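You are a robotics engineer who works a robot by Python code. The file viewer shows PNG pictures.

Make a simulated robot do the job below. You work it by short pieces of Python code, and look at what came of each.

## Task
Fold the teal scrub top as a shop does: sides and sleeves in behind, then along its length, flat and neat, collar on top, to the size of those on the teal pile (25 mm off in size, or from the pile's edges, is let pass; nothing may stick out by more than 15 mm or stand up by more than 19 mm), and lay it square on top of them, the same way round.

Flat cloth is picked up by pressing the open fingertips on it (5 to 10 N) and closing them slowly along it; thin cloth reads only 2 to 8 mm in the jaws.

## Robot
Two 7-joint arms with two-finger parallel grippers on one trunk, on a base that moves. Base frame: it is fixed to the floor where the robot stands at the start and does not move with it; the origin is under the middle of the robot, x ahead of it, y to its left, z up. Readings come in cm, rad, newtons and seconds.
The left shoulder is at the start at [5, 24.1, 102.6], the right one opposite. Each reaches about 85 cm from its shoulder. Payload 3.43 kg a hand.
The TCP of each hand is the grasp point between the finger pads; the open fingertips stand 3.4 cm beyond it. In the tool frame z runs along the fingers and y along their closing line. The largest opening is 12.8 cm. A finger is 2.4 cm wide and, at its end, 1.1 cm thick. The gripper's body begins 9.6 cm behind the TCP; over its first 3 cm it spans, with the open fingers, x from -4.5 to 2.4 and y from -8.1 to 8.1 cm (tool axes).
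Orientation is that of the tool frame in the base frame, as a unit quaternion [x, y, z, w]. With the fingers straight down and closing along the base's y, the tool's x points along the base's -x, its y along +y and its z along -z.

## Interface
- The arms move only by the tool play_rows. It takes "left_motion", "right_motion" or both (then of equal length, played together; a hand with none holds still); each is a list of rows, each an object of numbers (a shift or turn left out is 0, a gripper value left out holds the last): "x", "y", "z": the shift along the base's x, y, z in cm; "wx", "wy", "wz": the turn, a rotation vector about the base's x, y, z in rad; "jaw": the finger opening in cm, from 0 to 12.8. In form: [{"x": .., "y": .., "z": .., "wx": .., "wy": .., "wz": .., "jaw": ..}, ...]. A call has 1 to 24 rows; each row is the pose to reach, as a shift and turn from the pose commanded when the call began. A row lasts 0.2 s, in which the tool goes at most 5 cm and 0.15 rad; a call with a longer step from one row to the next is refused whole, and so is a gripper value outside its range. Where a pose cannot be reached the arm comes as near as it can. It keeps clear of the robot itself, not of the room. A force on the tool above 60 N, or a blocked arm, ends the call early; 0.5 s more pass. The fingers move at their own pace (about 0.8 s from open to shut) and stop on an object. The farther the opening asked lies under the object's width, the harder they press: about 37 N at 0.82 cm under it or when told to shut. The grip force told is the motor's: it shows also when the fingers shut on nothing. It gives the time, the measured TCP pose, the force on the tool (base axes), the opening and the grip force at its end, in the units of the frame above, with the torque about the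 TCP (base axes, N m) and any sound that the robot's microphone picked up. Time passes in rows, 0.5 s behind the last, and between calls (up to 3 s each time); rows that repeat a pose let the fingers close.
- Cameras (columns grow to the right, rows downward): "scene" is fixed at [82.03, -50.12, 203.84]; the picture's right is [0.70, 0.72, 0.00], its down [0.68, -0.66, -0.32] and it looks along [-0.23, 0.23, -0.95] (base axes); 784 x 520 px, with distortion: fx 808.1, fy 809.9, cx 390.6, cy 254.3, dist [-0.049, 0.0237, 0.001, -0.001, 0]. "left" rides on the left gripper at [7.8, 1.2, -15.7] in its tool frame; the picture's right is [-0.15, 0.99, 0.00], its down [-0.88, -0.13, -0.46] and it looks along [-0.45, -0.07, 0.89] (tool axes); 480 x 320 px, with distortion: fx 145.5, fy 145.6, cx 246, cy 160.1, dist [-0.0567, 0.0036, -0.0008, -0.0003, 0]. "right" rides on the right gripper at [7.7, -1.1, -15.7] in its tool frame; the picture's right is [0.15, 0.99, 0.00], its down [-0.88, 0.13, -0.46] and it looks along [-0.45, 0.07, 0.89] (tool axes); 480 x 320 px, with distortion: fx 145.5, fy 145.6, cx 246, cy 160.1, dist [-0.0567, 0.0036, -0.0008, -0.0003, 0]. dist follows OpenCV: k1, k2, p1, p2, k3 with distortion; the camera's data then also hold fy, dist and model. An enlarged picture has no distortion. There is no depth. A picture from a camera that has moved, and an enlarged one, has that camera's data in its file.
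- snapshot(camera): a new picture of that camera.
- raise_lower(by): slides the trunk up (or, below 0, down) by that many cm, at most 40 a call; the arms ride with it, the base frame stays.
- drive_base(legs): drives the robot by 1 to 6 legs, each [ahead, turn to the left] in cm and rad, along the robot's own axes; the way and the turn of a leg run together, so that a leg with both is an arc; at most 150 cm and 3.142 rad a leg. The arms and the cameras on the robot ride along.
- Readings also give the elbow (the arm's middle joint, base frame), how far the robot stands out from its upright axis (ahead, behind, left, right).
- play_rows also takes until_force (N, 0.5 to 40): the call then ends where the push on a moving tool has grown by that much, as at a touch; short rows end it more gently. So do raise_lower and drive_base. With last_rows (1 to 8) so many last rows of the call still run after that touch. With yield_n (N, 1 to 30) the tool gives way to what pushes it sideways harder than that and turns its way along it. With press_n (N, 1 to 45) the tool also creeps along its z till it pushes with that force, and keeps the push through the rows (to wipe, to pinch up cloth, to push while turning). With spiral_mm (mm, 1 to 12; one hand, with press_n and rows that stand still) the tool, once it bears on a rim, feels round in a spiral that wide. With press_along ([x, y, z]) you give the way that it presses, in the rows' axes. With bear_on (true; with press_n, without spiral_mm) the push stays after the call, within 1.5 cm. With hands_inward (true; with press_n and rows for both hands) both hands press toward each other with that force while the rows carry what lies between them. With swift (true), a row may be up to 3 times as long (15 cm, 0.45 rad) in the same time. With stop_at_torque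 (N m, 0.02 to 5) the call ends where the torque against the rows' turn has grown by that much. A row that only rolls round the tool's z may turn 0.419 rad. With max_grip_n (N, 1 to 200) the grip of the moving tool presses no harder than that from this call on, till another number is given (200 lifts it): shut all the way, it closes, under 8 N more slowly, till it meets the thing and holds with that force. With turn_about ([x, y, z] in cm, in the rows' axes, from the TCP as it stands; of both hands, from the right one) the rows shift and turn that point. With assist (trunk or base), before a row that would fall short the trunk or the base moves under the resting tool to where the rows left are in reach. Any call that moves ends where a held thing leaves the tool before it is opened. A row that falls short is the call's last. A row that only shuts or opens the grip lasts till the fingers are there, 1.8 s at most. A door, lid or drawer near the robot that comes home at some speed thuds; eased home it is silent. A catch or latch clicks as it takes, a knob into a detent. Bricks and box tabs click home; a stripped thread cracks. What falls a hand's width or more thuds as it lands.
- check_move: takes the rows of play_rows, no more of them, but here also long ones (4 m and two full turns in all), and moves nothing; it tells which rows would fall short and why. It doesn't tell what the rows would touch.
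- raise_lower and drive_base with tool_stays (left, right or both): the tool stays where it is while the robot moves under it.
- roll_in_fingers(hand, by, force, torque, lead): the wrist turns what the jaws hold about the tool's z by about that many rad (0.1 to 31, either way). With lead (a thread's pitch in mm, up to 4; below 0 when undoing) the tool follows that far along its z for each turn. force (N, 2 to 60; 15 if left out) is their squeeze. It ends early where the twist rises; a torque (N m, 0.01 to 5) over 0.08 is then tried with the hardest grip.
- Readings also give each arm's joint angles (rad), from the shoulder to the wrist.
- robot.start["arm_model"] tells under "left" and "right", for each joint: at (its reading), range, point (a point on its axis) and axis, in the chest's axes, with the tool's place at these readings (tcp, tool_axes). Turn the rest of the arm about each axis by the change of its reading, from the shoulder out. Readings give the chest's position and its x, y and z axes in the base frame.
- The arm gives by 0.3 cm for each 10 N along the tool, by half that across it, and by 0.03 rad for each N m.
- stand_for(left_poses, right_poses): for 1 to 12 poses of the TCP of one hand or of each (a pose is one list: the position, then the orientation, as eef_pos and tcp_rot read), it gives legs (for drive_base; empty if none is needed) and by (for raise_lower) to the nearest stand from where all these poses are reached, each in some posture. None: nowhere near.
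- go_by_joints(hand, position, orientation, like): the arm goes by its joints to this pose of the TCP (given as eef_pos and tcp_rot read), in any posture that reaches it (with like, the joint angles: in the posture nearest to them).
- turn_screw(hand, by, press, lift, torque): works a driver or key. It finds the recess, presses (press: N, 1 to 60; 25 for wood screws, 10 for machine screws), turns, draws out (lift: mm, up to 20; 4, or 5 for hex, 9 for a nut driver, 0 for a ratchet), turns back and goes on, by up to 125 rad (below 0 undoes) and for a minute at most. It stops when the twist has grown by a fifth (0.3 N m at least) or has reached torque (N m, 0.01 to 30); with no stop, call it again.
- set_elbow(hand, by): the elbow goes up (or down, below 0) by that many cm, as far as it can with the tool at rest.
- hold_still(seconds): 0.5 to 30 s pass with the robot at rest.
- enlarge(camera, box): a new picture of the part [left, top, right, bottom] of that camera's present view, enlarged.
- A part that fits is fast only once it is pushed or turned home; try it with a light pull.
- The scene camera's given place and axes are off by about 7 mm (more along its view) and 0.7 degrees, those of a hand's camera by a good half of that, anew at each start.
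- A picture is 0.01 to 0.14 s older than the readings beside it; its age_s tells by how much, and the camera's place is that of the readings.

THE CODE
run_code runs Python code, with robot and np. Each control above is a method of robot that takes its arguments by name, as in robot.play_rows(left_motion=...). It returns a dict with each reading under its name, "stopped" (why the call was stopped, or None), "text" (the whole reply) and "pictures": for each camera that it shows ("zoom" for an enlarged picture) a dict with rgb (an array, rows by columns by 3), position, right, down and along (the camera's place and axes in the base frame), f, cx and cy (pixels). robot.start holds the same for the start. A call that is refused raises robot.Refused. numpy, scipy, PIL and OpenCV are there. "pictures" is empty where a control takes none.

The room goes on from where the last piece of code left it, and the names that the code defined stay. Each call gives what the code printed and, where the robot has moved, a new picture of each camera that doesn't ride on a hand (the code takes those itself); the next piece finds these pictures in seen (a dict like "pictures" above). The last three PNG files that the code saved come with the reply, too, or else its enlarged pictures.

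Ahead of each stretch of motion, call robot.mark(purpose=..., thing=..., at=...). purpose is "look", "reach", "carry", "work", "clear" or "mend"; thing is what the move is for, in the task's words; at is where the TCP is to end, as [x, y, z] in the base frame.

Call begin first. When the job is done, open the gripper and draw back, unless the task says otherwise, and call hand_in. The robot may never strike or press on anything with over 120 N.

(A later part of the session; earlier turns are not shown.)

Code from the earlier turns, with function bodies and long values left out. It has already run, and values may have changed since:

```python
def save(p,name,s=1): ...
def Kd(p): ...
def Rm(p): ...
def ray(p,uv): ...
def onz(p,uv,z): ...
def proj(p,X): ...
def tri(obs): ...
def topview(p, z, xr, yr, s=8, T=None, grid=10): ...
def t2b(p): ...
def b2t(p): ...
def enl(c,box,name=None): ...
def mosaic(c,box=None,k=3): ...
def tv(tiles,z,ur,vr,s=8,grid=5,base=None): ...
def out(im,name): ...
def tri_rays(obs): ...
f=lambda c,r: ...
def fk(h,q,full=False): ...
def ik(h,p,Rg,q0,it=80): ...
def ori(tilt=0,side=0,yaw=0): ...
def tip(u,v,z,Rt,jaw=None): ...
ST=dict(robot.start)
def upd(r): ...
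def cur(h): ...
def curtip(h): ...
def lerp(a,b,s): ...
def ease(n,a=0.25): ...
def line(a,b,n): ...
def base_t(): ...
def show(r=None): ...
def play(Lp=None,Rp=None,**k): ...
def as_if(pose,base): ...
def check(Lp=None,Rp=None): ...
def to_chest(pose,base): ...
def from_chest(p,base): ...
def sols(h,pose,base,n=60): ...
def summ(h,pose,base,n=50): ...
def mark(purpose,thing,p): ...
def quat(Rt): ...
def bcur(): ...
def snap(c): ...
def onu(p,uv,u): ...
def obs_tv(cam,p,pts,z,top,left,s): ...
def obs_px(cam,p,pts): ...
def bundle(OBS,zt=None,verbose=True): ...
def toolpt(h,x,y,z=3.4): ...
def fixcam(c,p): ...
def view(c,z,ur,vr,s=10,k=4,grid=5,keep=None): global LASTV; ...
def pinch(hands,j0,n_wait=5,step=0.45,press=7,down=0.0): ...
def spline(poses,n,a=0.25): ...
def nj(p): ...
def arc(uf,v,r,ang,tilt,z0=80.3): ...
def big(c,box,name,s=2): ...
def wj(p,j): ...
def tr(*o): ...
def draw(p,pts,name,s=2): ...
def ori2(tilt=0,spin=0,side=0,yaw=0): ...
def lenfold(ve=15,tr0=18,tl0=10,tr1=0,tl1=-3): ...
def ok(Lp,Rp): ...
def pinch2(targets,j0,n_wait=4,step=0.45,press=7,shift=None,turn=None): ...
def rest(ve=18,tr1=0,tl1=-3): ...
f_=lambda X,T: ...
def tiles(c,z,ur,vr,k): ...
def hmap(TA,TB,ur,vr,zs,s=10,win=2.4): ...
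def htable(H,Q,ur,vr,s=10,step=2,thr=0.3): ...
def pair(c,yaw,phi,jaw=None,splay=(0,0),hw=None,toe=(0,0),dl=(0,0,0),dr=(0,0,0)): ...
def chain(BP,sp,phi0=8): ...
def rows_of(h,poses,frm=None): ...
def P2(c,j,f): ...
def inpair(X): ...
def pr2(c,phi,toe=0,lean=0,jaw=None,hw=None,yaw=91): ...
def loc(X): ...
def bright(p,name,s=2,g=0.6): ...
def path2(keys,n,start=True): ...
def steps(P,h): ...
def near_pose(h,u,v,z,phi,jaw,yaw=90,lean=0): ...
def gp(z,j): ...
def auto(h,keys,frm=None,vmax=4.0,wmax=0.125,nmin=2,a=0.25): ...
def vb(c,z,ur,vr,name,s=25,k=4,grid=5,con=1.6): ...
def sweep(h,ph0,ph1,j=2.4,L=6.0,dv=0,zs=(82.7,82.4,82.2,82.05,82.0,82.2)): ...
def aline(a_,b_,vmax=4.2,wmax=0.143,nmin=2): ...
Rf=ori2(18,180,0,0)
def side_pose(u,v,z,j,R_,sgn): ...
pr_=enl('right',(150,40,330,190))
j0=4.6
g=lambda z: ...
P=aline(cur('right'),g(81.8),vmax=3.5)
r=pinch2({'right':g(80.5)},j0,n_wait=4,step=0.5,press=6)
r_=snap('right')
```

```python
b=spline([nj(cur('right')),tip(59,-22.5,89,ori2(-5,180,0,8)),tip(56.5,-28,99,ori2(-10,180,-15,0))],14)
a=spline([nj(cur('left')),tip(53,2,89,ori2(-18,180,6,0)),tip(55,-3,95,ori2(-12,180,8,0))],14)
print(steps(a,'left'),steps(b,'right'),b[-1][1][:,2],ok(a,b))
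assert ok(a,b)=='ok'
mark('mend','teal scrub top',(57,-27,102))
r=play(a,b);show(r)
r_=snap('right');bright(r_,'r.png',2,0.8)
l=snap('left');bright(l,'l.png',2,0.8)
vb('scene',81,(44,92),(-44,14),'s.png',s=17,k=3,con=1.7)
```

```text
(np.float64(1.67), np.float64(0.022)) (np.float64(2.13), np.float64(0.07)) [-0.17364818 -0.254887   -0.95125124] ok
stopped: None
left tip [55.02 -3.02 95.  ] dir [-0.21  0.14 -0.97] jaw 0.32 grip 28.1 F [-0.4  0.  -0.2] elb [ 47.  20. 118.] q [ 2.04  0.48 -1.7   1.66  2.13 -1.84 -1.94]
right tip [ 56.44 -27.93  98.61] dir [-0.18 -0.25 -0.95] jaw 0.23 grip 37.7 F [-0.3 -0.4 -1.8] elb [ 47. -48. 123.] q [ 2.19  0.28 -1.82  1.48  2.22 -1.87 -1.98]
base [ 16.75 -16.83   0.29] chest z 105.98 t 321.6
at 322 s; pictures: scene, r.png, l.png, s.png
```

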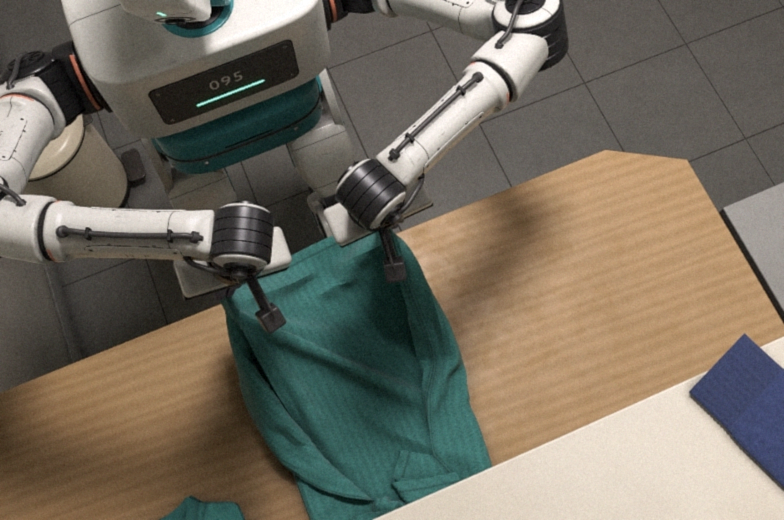

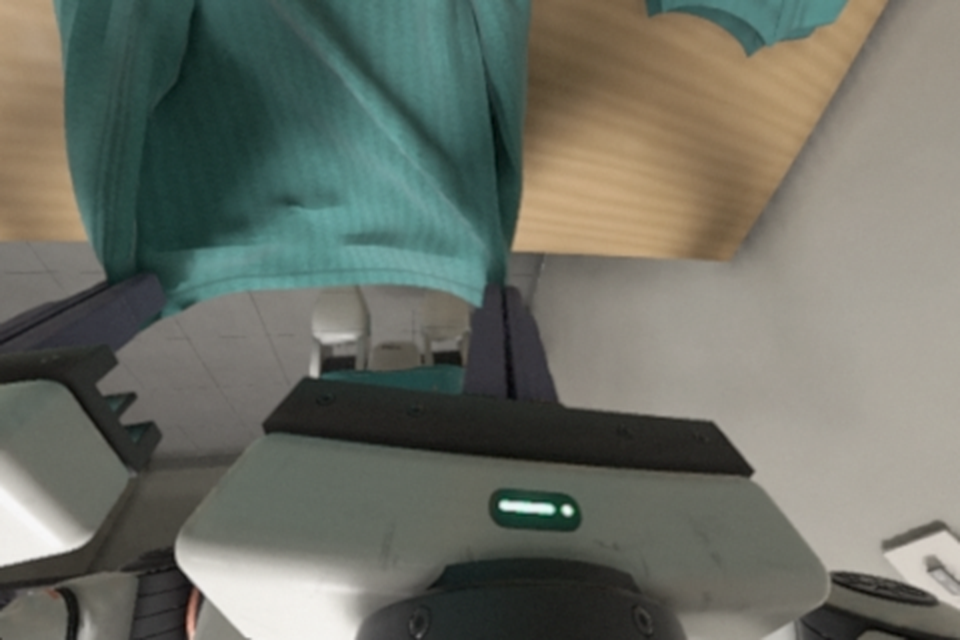

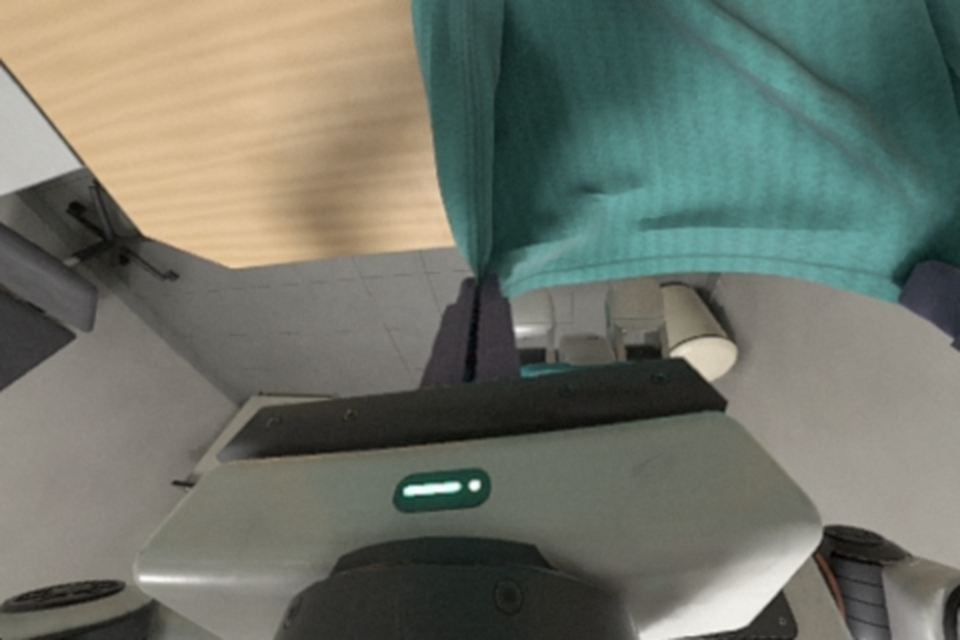

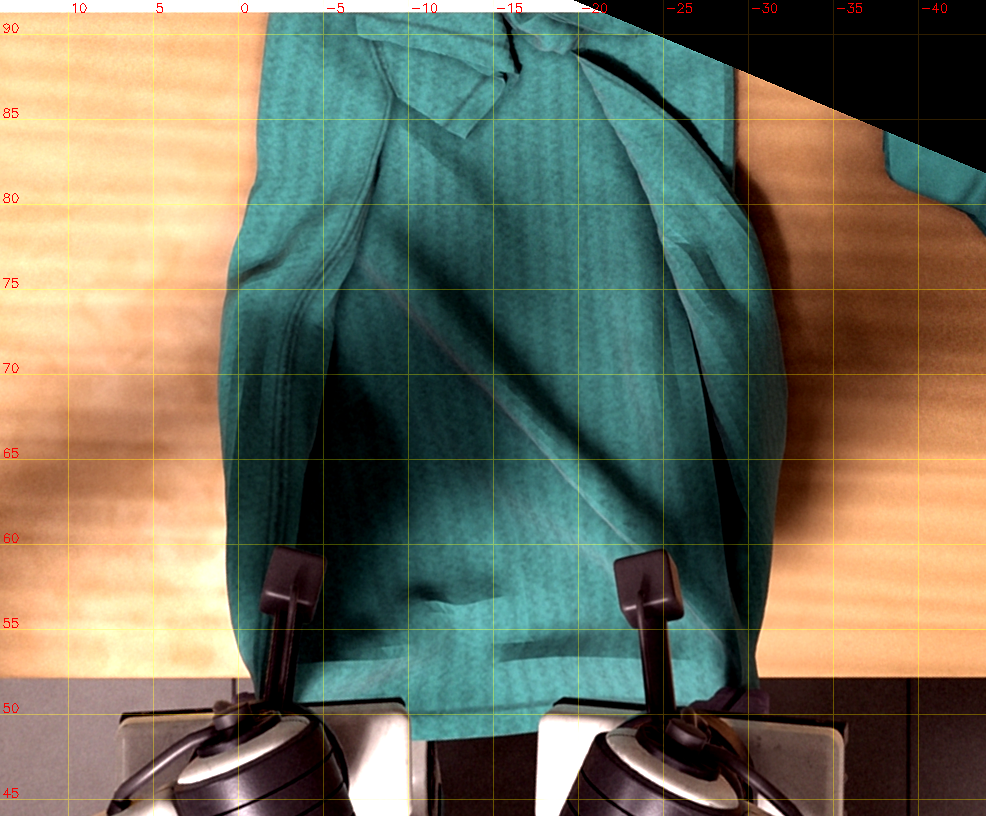

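```python
for ln in (-40,-32,-25):
    b=spline([nj(cur('right')),tip(57.5,-27.5,95.5,ori2(-5,180,ln,0)),tip(57,-20.5,89,ori2(-5,180,ln,0)),tip(56.5,-14.5,83.3,ori2(-5,180,ln*0.8,0))],18)
    a=spline([nj(cur('left')),tip(55.5,-2.8,93,ori2(-10,180,-12,0)),tip(55,4,89,ori2(-10,180,-20,0)),tip(54.5,9,85,ori2(-10,180,-15,0))],18)
    o=ok(a,b);print(ln,steps(a,'left'),steps(b,'right'),o)
    if o=='ok':break
assert o=='ok'
mark('mend','teal scrub top',(57,-13,86))
r=play(a,b);show(r)
r_=snap('right');bright(r_,'r.png',2,0.8)
vb('scene',81,(44,92),(-44,14),'s.png',s=17,k=3,con=1.7)
```

```text
-40 (np.float64(2.29), np.float64(0.078)) (np.float64(2.55), np.float64(0.107)) r:row 12, 13, 14, 15, 16, 17, 18 (row 12: the arm would meet the robot's body
-32 (np.float64(2.29), np.float64(0.078)) (np.float64(2.55), np.float64(0.075)) ok
stopped: None
left tip [54.52  9.01 84.99] dir [-0.17 -0.26 -0.95] jaw 0.32 grip 28.1 F [ 0.2 -1.1 -0.8] elb [ 36.  35. 108.] q [ 1.75  1.16 -1.63  1.9   1.98 -1.59 -2.4 ]
right tip [ 56.5  -14.55  83.34] dir [-0.09 -0.43 -0.9 ] jaw 0.23 grip 37.4 F [-0.5 -0.8 -0.2] elb [ 50. -30. 116.] q [ 1.93 -0.28 -1.98  1.18  2.08 -1.72 -1.82]
base [ 16.74 -16.84   0.29] chest z 105.96 t 325.8
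at 326 s; pictures: scene, r.png, s.png
```

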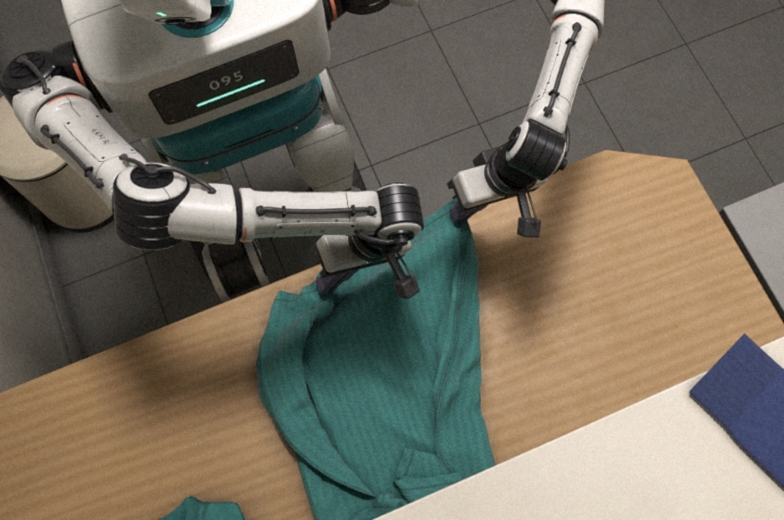

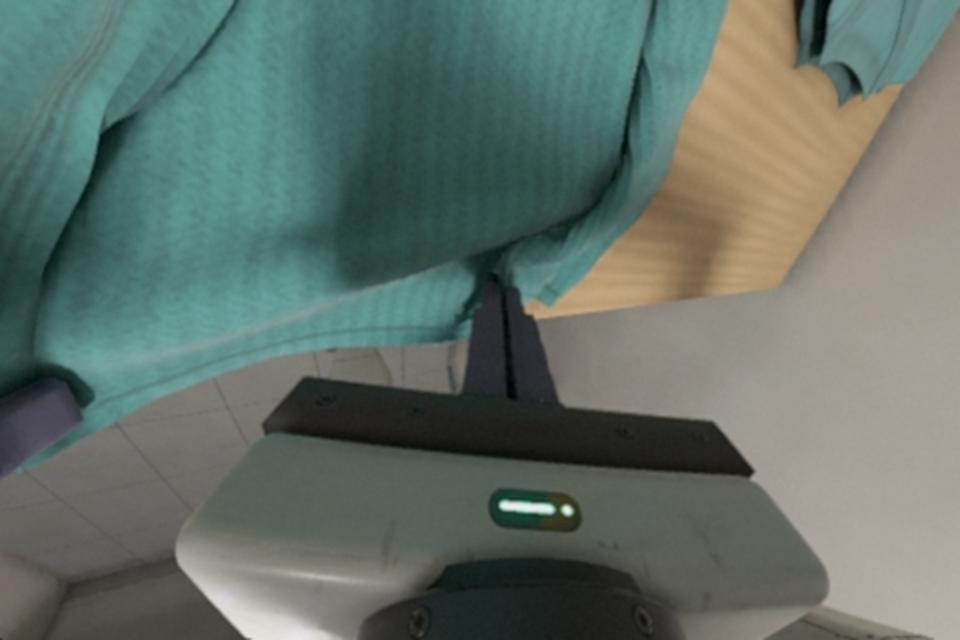

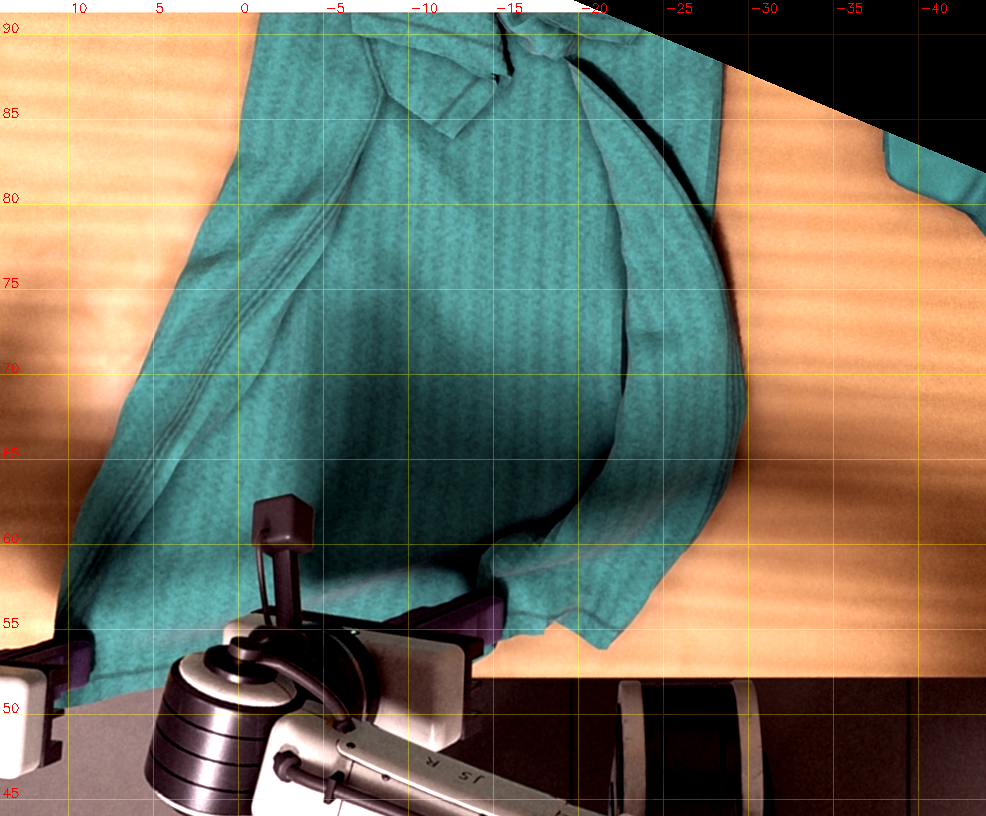

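```python
vb('scene',81,(50,72),(-34,-10),'s.png',s=40,k=2,con=2,grid=2)
pr_=enl('right',(225,80,345,180));bright(pr_,'r.png',2.2,0.7)
```

```text
at 326 s; pictures: s.png, r.png
```

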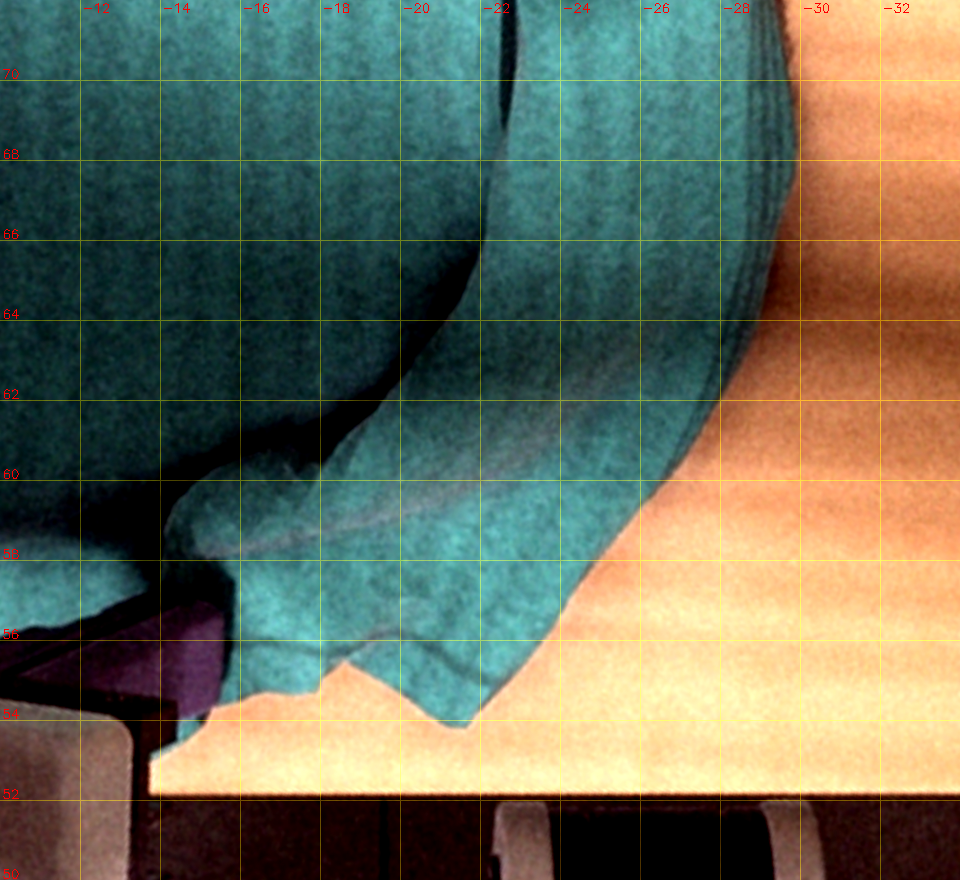

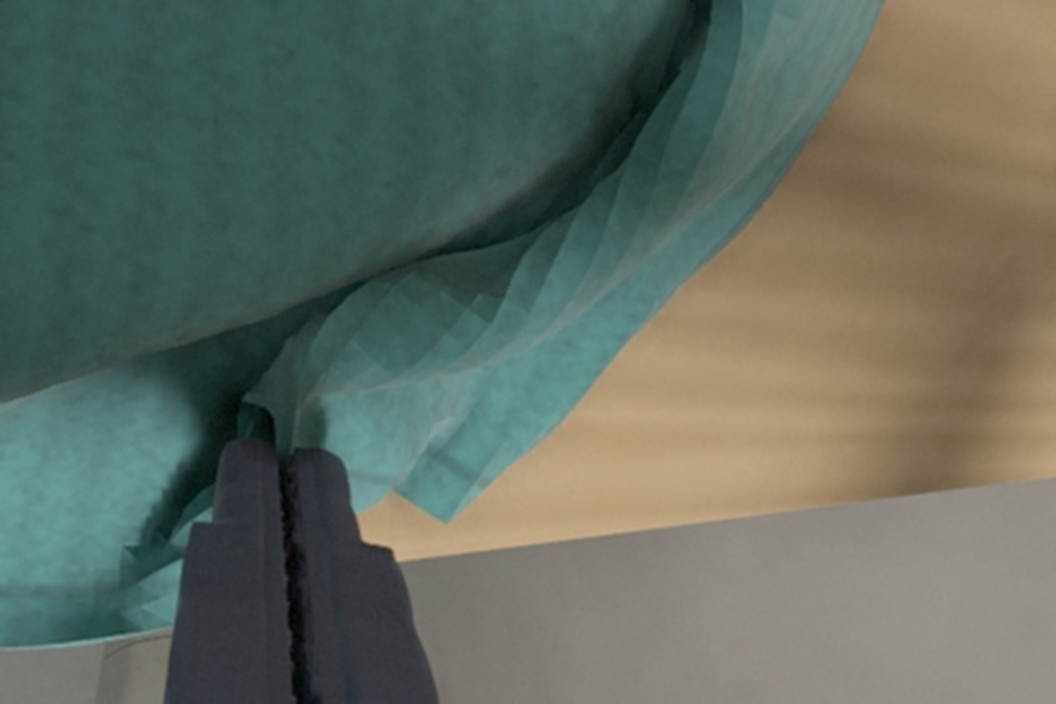

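```python
yw=-35;dv_=np.array([-np.sin(np.radians(yw)),np.cos(np.radians(yw)),0]);j0=4.8
innerp=np.array([57.6,-20.1,0])
g=lambda z:tip(*(innerp-dv_*j0/2+[0,0,z]),ori2(0,180,0,yw),j0)
c=cur('right')
P=[wj(c,j) for j in (1.5,2.5,2.5)]
P+=auto('right',[tip(56.5,-15.5,88.5,ori2(-3,180,-18,-8),3.5),tip(56.2,-21.8,87,ori2(0,180,-4,-28),j0),g(81.7)],frm=wj(c,2.5),vmax=3.2,wmax=0.14)
print(len(P),steps(P,'right'),ok(None,P))
mark('mend','teal scrub top',(57.6,-20.1,83.7))
r=play(None,P);show(r)
pr_=enl('right',(190,70,330,190));bright(pr_,'r.png',2.2,0.7)
```

```text
17 (np.float64(2.63), np.float64(0.139)) ok
stopped: None
left tip [54.52  9.03 84.98] dir [-0.17 -0.26 -0.95] jaw 0.32 grip 28.4 F [-0.8 -0.3 -0.4] elb [ 36.  35. 109.] q [ 1.76  1.16 -1.66  1.9   1.99 -1.58 -2.41]
right tip [ 56.2  -22.03  81.67] dir [-0.  0. -1.] jaw 4.83 grip 0.1 F [-1.  -0.5 -0.1] elb [ 49. -49. 120.] q [ 2.07  0.32 -2.04  1.88  1.97 -1.18 -1.17]
base [ 16.74 -16.84   0.29] chest z 106.01 t 330.0
at 330 s; pictures: scene, r.png
```

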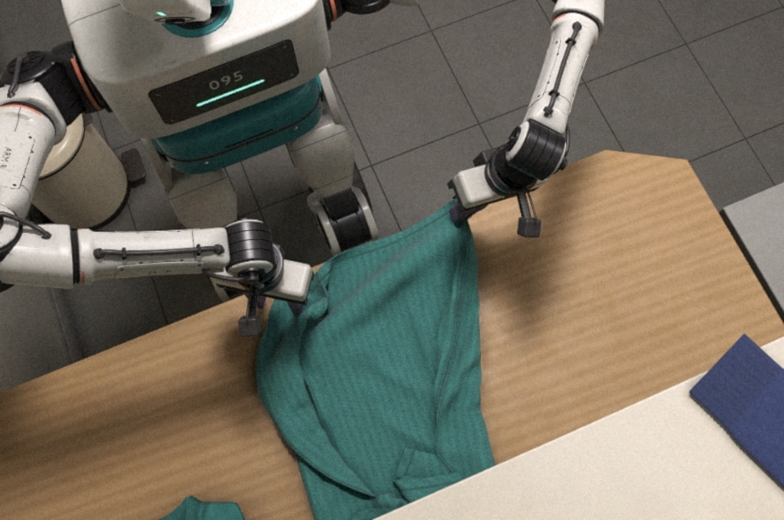

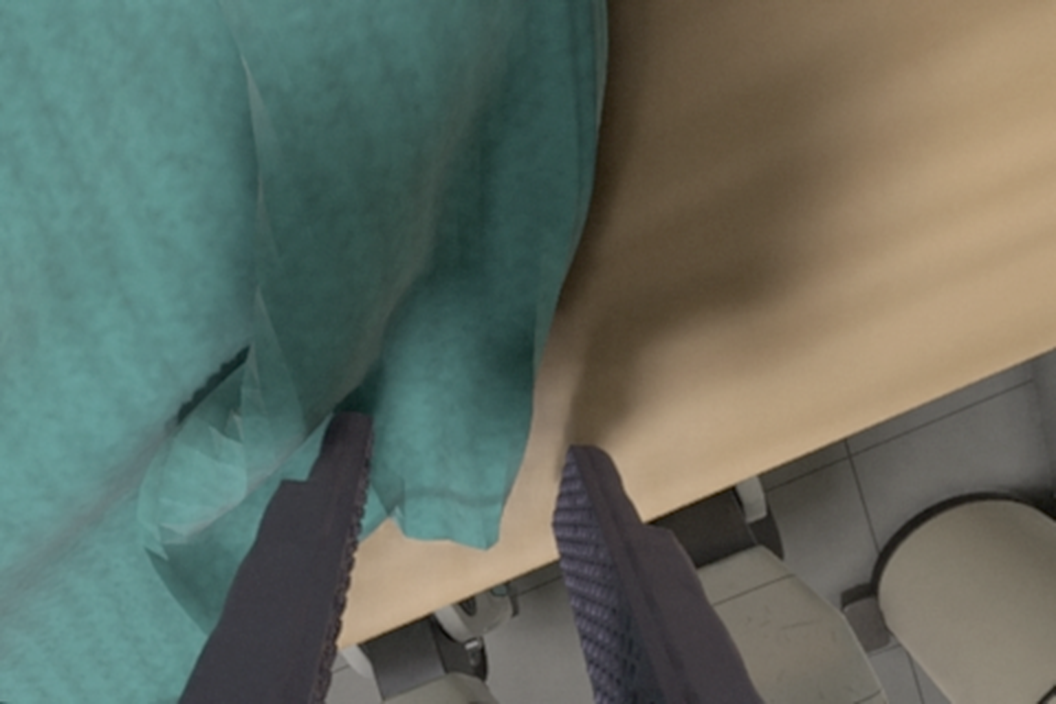

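```python
r=pinch2({'right':g(80.6)},j0,n_wait=4,step=0.5,press=6,shift={'right':dv_*j0/2});show(r)
b=spline([nj(cur('right')),tip(56.5,-22,85,ori2(0,180,0,-28)),tip(51,-33,86,ori2(-8,180,-10,0))],14)
a=line(nj(cur('left')),tip(50.5,5,86,ori2(-8,180,10,0)),14)
print(steps(a,'left'),steps(b,'right'),ok(a,b))
if ST['right_grip_width']>0.15 and ok(a,b)=='ok':
    mark('mend','teal scrub top',(51.5,-32.5,89))
    r=play(a,b);show(r)
vb('scene',81,(40,92),(-44,14),'s.png',s=17,k=3,con=1.7)
r_=snap('right');bright(r_,'r.png',2,0.8)
l=snap('left');bright(l,'l.png',2,0.8)
```

```text
stopped: None
left tip [54.49  9.02 84.99] dir [-0.17 -0.26 -0.95] jaw 0.32 grip 28.3 F [-0.2 -0.7 -0.3] elb [ 36.  35. 109.] q [ 1.76  1.16 -1.66  1.9   1.99 -1.58 -2.41]
right tip [ 57.68 -20.18  80.25] dir [ 0.01  0.   -1.  ] jaw 0.3 grip 31.6 F [-1.6 -1.8  6.9] elb [ 50. -47. 118.] q [ 2.01  0.26 -2.03  1.8   1.93 -1.17 -1.17]
base [ 16.74 -16.84   0.29] chest z 106.0 t 333.3
(np.float64(0.66), np.float64(0.042)) (np.float64(2.57), np.float64(0.116)) ok
stopped: None
left tip [50.5   4.95 85.96] dir [-0.14  0.17 -0.98] jaw 0.32 grip 28.0 F [ 2.  -0.8  0.2] elb [ 43.  28. 113.] q [ 1.9   0.81 -1.72  2.1   1.89 -1.74 -1.86]
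right tip [ 51.03 -32.99  85.74] dir [-0.15 -0.18 -0.97] jaw 0.3 grip 30.8 F [ 0.1  1.3 -1. ] elb [ 46. -56. 119.] q [ 2.11  0.56 -1.97  2.01  2.05 -1.52 -1.83]
base [ 16.74 -16.84   0.29] chest z 105.84 t 336.4
at 337 s; pictures: scene, s.png, r.png, l.png
```

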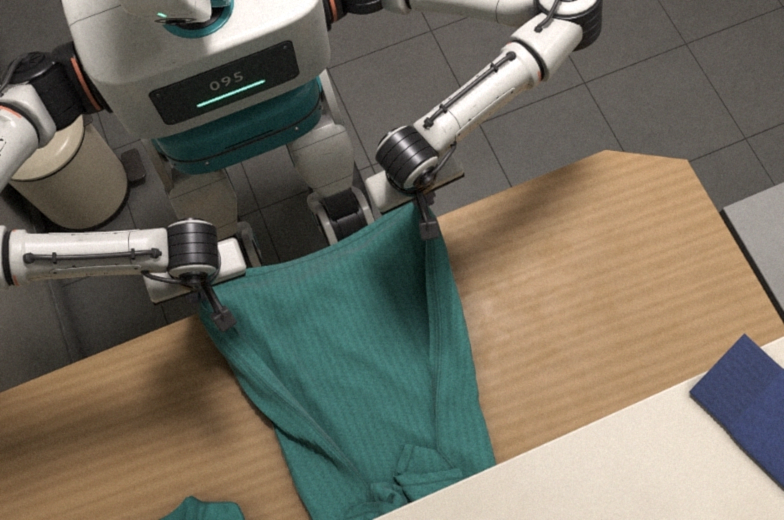

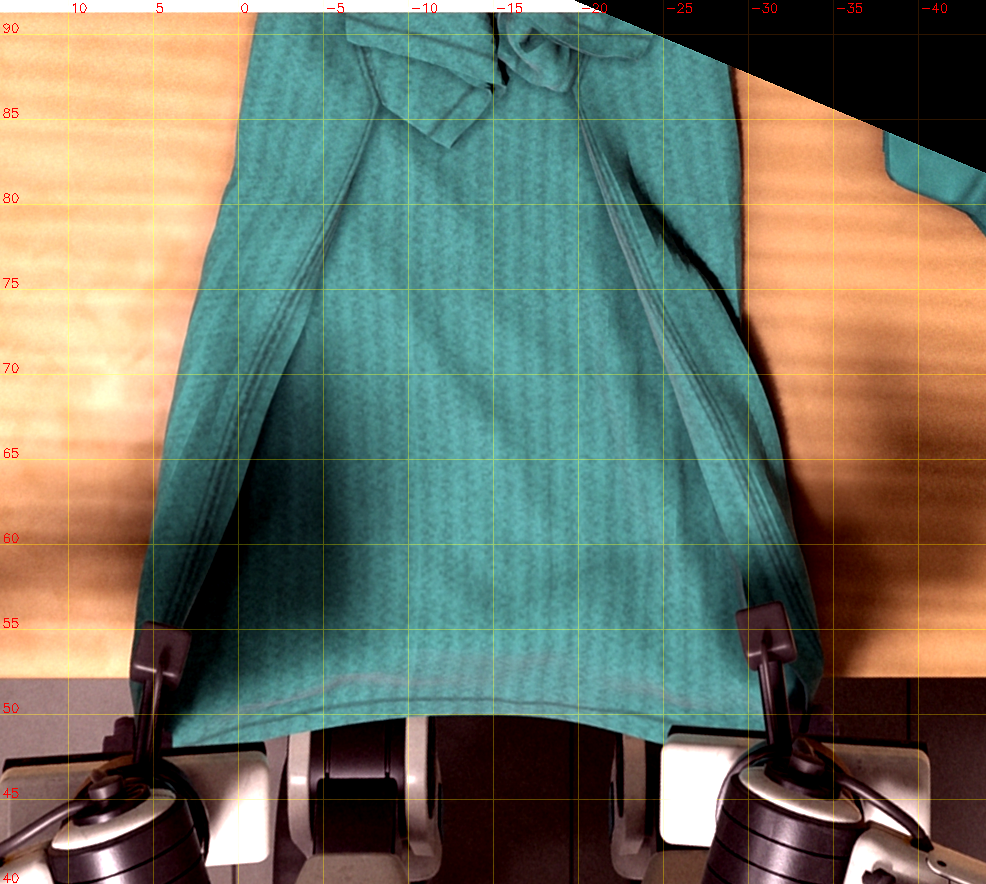

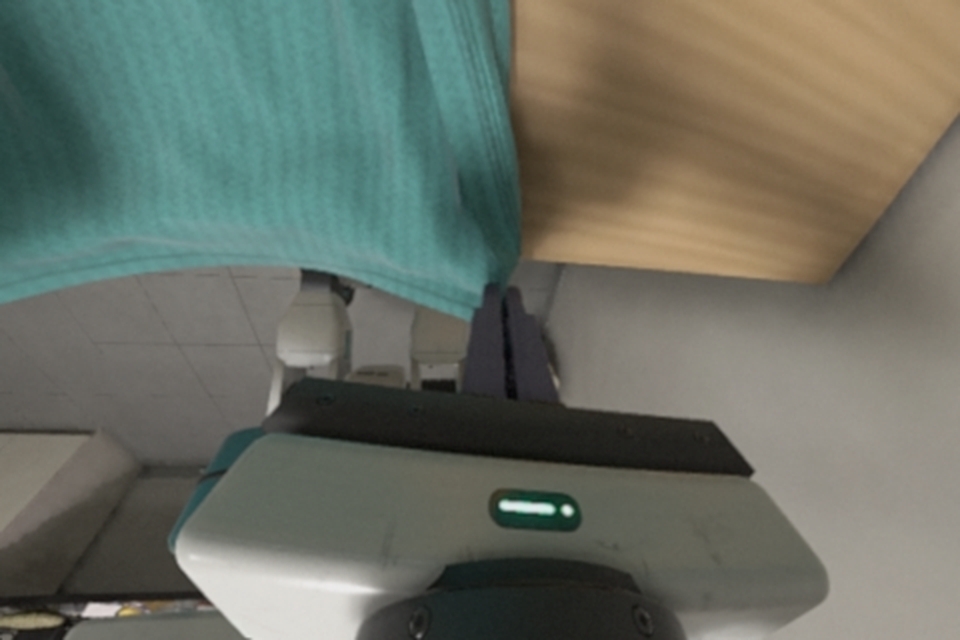

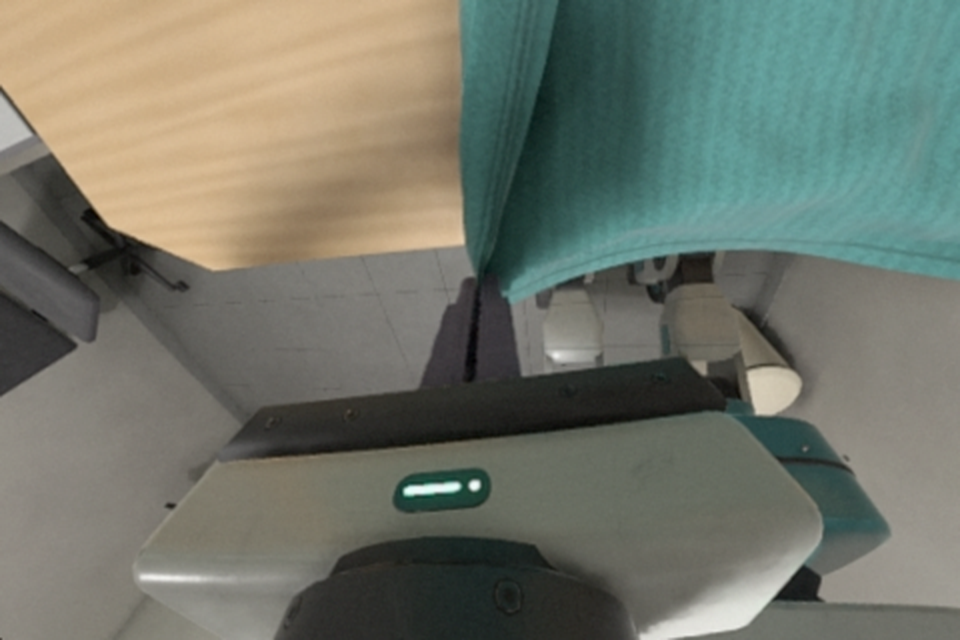

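```python
cv=-14.5
def sym(u,lat,z,ph,lean,j=None):
    return tip(u,cv+lat,z,ori2(ph,180,-lean,0),j),tip(u,cv-lat,z,ori2(ph,180,lean,0),j)
print(sym(50,10,85,-8,20)[0][1][:,2])
keys=[sym(50,19.3,84,-8,-6),sym(48.8,14.5,87.0,-8,8),sym(47.9,9,85.8,-8,18),sym(47.5,6.5,82.3,-8,22)]
a,b=path2(keys,20)
print(steps(a,'left'),steps(b,'right'),ok(a,b))
assert ok(a,b)=='ok'
mark('mend','teal scrub top',(48,cv,85.4))
r=play(a,b);show(r)
vb('scene',81,(40,92),(-36,8),'s.png',s=19,k=3,con=1.7)
r_=snap('right');bright(r_,'r.png',2,0.8)
l=snap('left');bright(l,'l.png',2,0.8)
```

```text
[-0.1391731  -0.33869163 -0.9305476 ]
(np.float64(1.79), np.float64(0.076)) (np.float64(1.81), np.float64(0.076)) ok
stopped: None
left tip [47.52 -7.9  82.37] dir [-0.14 -0.37 -0.92] jaw 0.32 grip 28.0 F [0.8 0.3 0.2] elb [ 42.  31. 108.] q [ 1.67  0.91 -1.64  2.24  1.87 -1.22 -1.9 ]
right tip [ 47.44 -21.    82.27] dir [-0.14  0.37 -0.92] jaw 0.29 grip 31.1 F [-0.6  1.   0.4] elb [ 46. -60. 114.] q [ 1.91  0.71 -1.89  2.21  1.94 -1.   -1.81]
base [ 16.74 -16.84   0.29] chest z 105.98 t 341.1
at 341 s; pictures: scene, s.png, r.png, l.png
```

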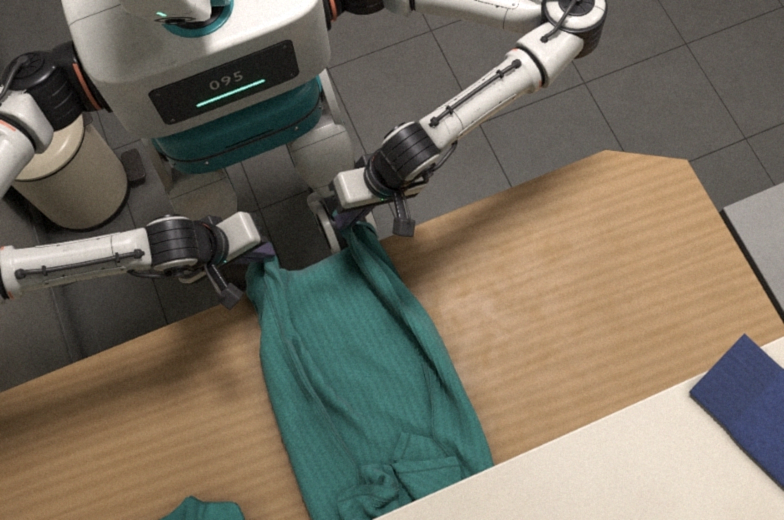

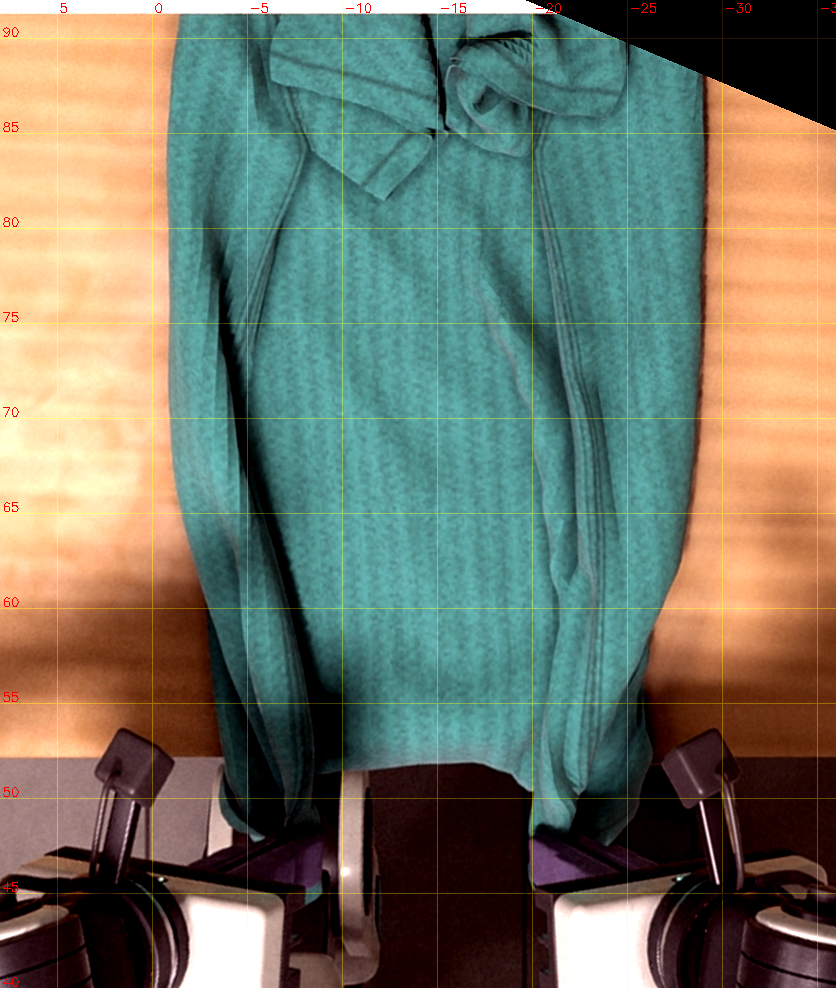

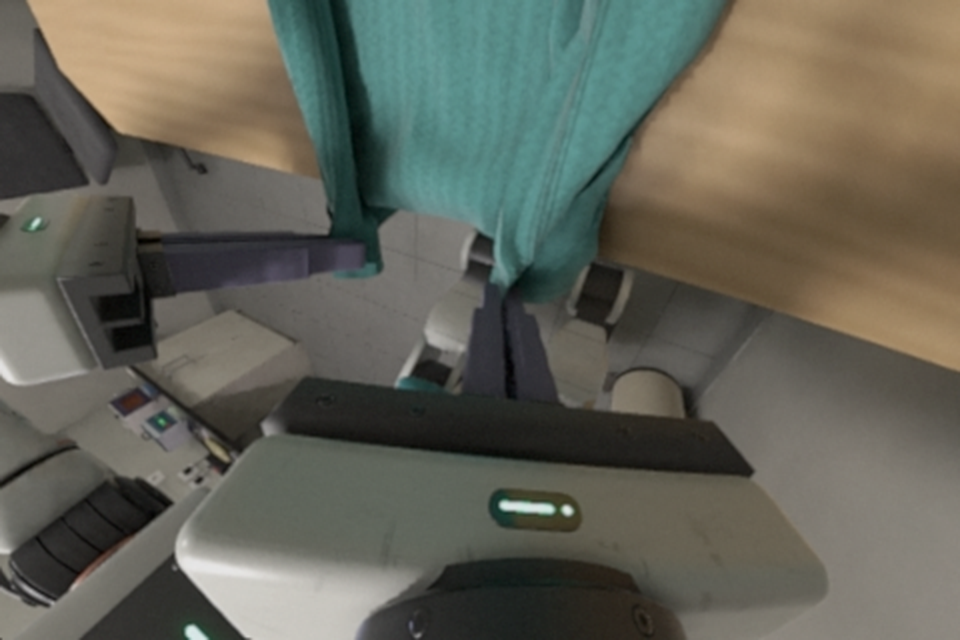

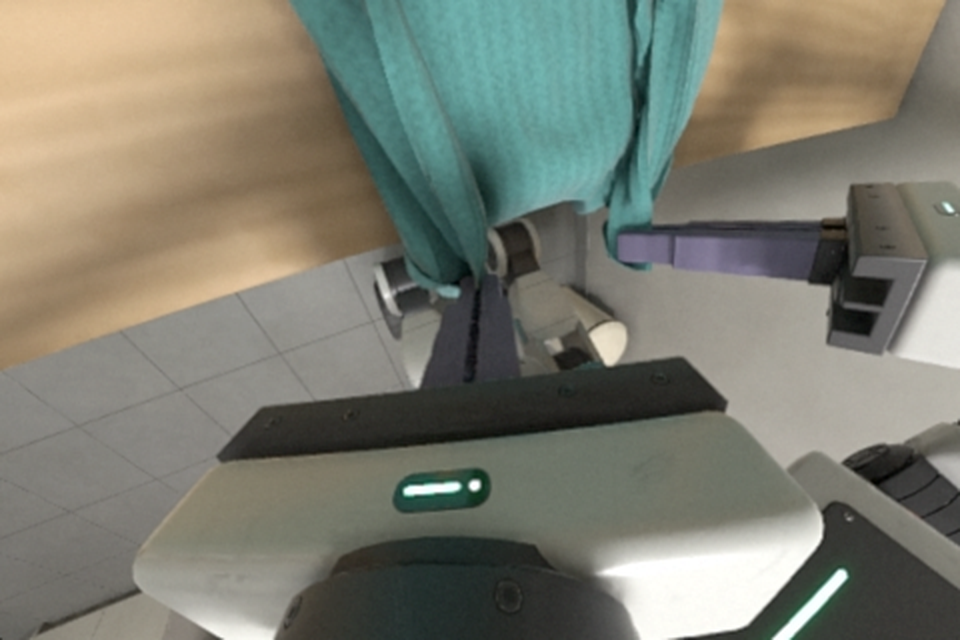

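```python
k=sym(48.5,7.2,81.6,-8,22)
a=line(nj(cur('left')),k[0],3);b=line(nj(cur('right')),k[1],3)
a+=[wj(k[0],j) for j in (1.5,2.4,2.4)];b+=[wj(k[1],j) for j in (1.5,2.4,2.4)]
k1=sym(49,9.5,88,-6,20,2.4);k2=sym(54,17,96,0,14,2.4)
a+=spline([a[-1],k1[0],k2[0]],9);b+=spline([b[-1],k1[1],k2[1]],9)
print(steps(a,'left'),steps(b,'right'),ok(a,b))
mark('mend','teal scrub top',(54,cv,99))
r=play(a,b);show(r)
vb('scene',81,(42,92),(-36,8),'s.png',s=20,k=4,con=1.7)
vb('left',81,(48,90),(-22,6),'l.png',s=20,con=1.7)
vb('right',81,(48,90),(-36,-8),'r.png',s=20,con=1.7)
```

```text
(np.float64(3.7), np.float64(0.048)) (np.float64(3.7), np.float64(0.048)) ok
stopped: None
left tip [53.97  2.43 95.99] dir [-0.   -0.25 -0.97] jaw 2.42 grip 0.1 F [-1.  -0.4 -2. ] elb [ 38.  33. 113.] q [ 1.96  1.03 -1.49  2.01  2.08 -1.64 -2.08]
right tip [ 54.01 -31.49  96.04] dir [-0.    0.25 -0.97] jaw 2.38 grip 0.0 F [-1.3  0.7 -0.7] elb [ 39. -64. 118.] q [ 2.19  0.9  -1.75  2.01  2.16 -1.47 -2.03]
base [ 16.74 -16.84   0.29] chest z 105.96 t 349.7
at 350 s; pictures: scene, s.png, l.png, r.png
```

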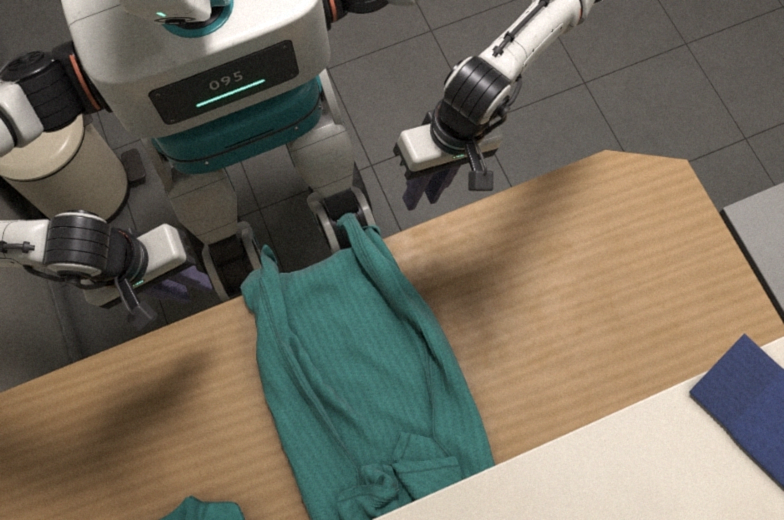

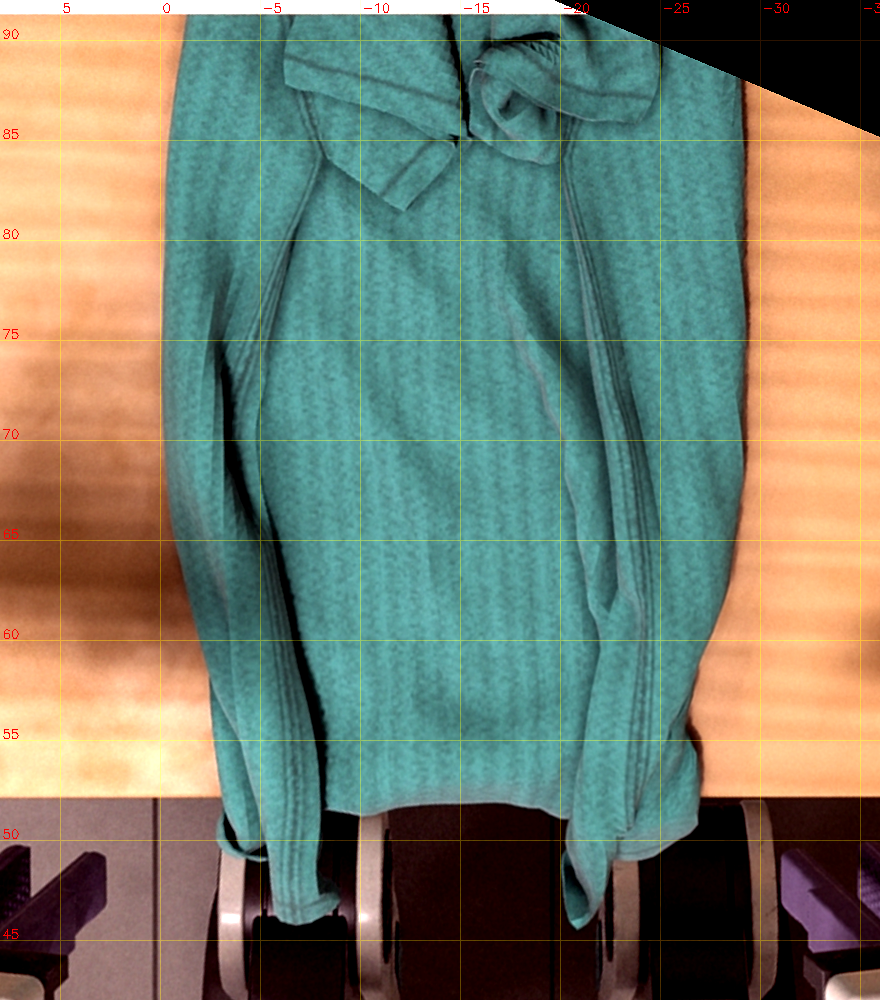

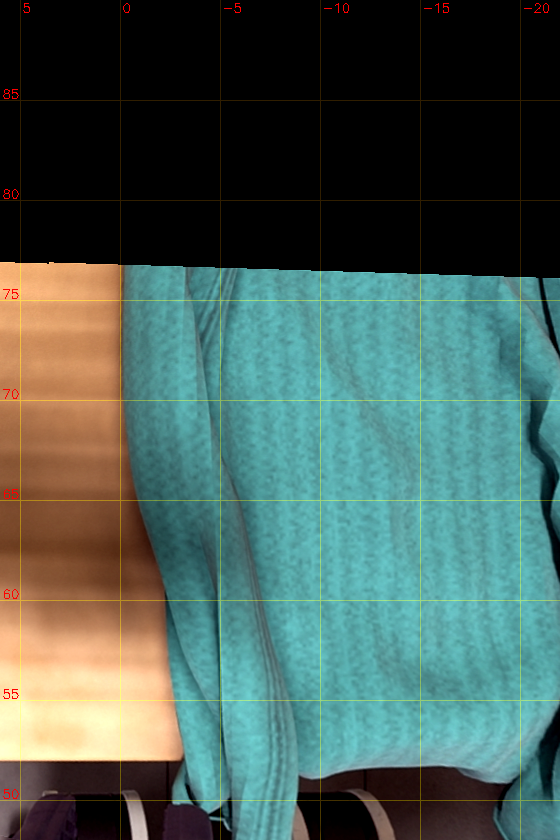

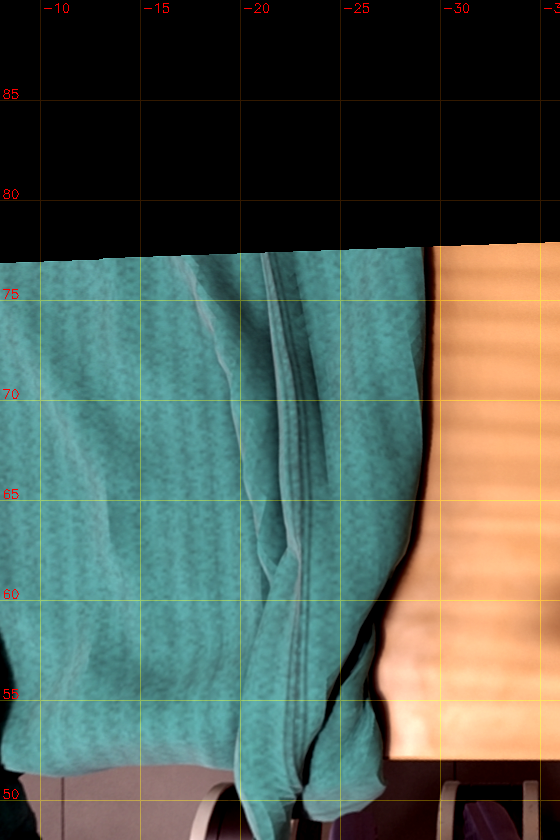

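```python
TS=tiles('scene',82,(46,80),(-32,3),4);TL=tiles('left',82,(46,77),(-16,3),3);TR=tiles('right',82,(46,77),(-32,-14),3)
zs=np.arange(79,86.1,0.2)
ur=(46,78)
H,Q=hmap(TS,TL,ur,(-12,2),zs,win=1.6);
def ht(H,Q,ur,vr,su=2,sv=1,thr=0.3,s=10,z0=80):
    vs=np.arange(vr[1]-0.5,vr[0],-sv);print('      '+' '.join('%5.1f'%v for v in vs))
    for u in np.arange(ur[1]-1,ur[0],-su):
        i=int((ur[1]-u)*s);print('%5.0f '%u+' '.join(('%5.1f'%(H[i,int((vr[1]-v)*s)]-z0) if Q[i,int((vr[1]-v)*s)]>thr else '    .') for v in vs))
ht(H,Q,ur,(-12,2))
H,Q=hmap(TS,TR,ur,(-31,-16),zs,win=1.6);ht(H,Q,ur,(-31,-16))
pl=enl('left',(230,0,400,190));bright(pl,'l.png',2.2,0.8)
pr_=enl('right',(90,0,260,190));bright(pr_,'r.png',2.2,0.7)
```

```text
1.5   0.5  -0.5  -1.5  -2.5  -3.5  -4.5  -5.5  -6.5  -7.5  -8.5  -9.5 -10.5 -11.5
   77   2.8     .     .     .     .     .     .     .     .     .     .     .     .     .
   75   0.0   0.4   0.4     .  -0.2     .     .   1.2   0.8   0.6   0.6   0.4   0.4   0.4
   73   0.0   0.2   0.4   3.6   2.8   2.8   3.0   1.0   0.6   0.4   0.6   0.8   0.6   0.4
   71  -0.2   0.2   0.4   3.8   3.2   3.2   5.2   5.2   0.4   0.4   0.4   0.8   0.8   0.8
   69  -0.2   0.4   0.6   3.6   3.8   3.2   3.2   0.4   0.4   0.4   0.4   0.4   0.6   1.0
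   67  -0.2   0.4   0.6   4.6   4.2   3.2   3.2   3.2   4.8   0.4   0.4   0.4   0.4   0.6
   65  -0.2  -0.2   1.4  -1.0     .   5.2  -0.4   1.4   2.0   4.4   0.4   0.4   0.4   0.4
   63  -0.2  -0.2   1.4   1.4   0.6   4.6   6.0   1.4   1.4   1.4   0.4   0.4   0.4   0.4
   61  -0.4  -0.2   0.0   0.2   6.0   5.8   1.8   1.4   1.4   1.4     .   0.4   0.4   0.4
   59  -0.2  -0.4   0.0   0.6   6.0   6.0   2.4     .   1.2   1.2   2.4   0.4   0.4   0.4
   57  -0.6  -0.6  -0.4   0.2   0.6   2.0   2.0   4.0     .   1.2   6.0     .   0.6   0.8
   55  -0.4  -0.4  -0.2   0.0   1.0   3.6   3.4   3.4     .   6.0   6.0   6.0   5.8   1.4
   53  -1.0  -1.0  -1.0  -0.8   0.4   1.2   2.6   2.6   3.4   0.8   0.8   5.2   1.6   1.6
   51  -1.0  -1.0  -1.0  -1.0   1.2   1.2   1.2   1.8   2.8   2.8   2.8   5.2   0.0   0.0
   49     .   2.6   2.8     .     .     .   2.0   1.6   1.6   4.2     .     .   6.0   5.6
   47     .   3.0   3.2     .     .     .   0.6   1.0   1.2   1.4     .  -1.0     .   3.4
      -16.5 -17.5 -18.5 -19.5 -20.5 -21.5 -22.5 -23.5 -24.5 -25.5 -26.5 -27.5 -28.5 -29.5 -30.5
   77     .     .   0.2   0.4     .     .   0.6   0.6   0.6   0.8   0.8   0.6   0.6   0.6   0.4
   75   0.4   0.8   1.8   1.6   1.2   1.4   1.8   1.2   0.8   1.0   1.4   0.8   0.4   0.4   0.2
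   73   0.4   0.4   3.0   2.4   1.4   1.4   1.6   1.4   1.2   1.4   1.8   0.8   0.2   0.2   0.2
   71   0.6   0.4   3.2   1.2   1.8   1.8   2.0   2.0   1.6   1.8   2.2   0.8   0.4   0.4   0.2
   69   0.4   0.4   0.6   0.8   2.4   2.2   2.4   2.6   2.0   2.2   2.4   0.8   0.6   0.4   0.4
   67   0.4   0.4   0.4   5.4   2.6   2.6   2.8   3.0   2.8   2.6   2.8   0.2   0.2   0.0   0.0
   65   0.4   0.4   0.4   5.2   2.4   2.6   2.8   3.0   3.4   3.0   3.0   0.2   0.2   0.2   0.0
   63   0.4   0.4   0.4   3.0   5.8   2.2   2.4   2.8   3.8   3.6   0.0   0.2   0.2   0.2   0.0
   61   0.6   0.6   0.4   0.6   1.2   2.2   2.2     .   4.0   4.0   1.0   0.8   0.6   0.4  -0.4
   59   0.4   0.4   0.4   3.0   3.0   2.8   0.4   3.4   4.2   2.6   0.6   0.6   0.6  -0.2  -0.4
   57   0.6   0.8   1.0   1.0   3.4   3.4   3.6   4.0   3.0     .   0.2   0.2   0.0  -0.6  -0.6
   55   2.0   2.0   2.0   1.8   3.6   3.4   3.6   3.8   3.2   0.8   1.0   0.8   0.4  -0.2  -0.6
   53  -0.6  -0.6   1.8  -0.8     .   3.2   3.4   2.4   2.4   1.0   0.6   0.4  -0.2  -1.0  -1.0
   51  -0.6     .   5.6   2.0   2.0   2.0     .   2.0     .   0.2   0.4   0.4  -1.0  -1.0  -1.0
   49     .     .   3.2   6.0   1.4   1.6   2.2   4.0  -1.0  -1.0  -1.0  -0.8  -1.0  -1.0   1.0
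   47     .   3.6   3.6   3.6     .  -0.4  -0.4  -1.0  -1.0  -1.0     .     .   0.4   0.2   1.8
at 350 s; pictures: l.png, r.png
```

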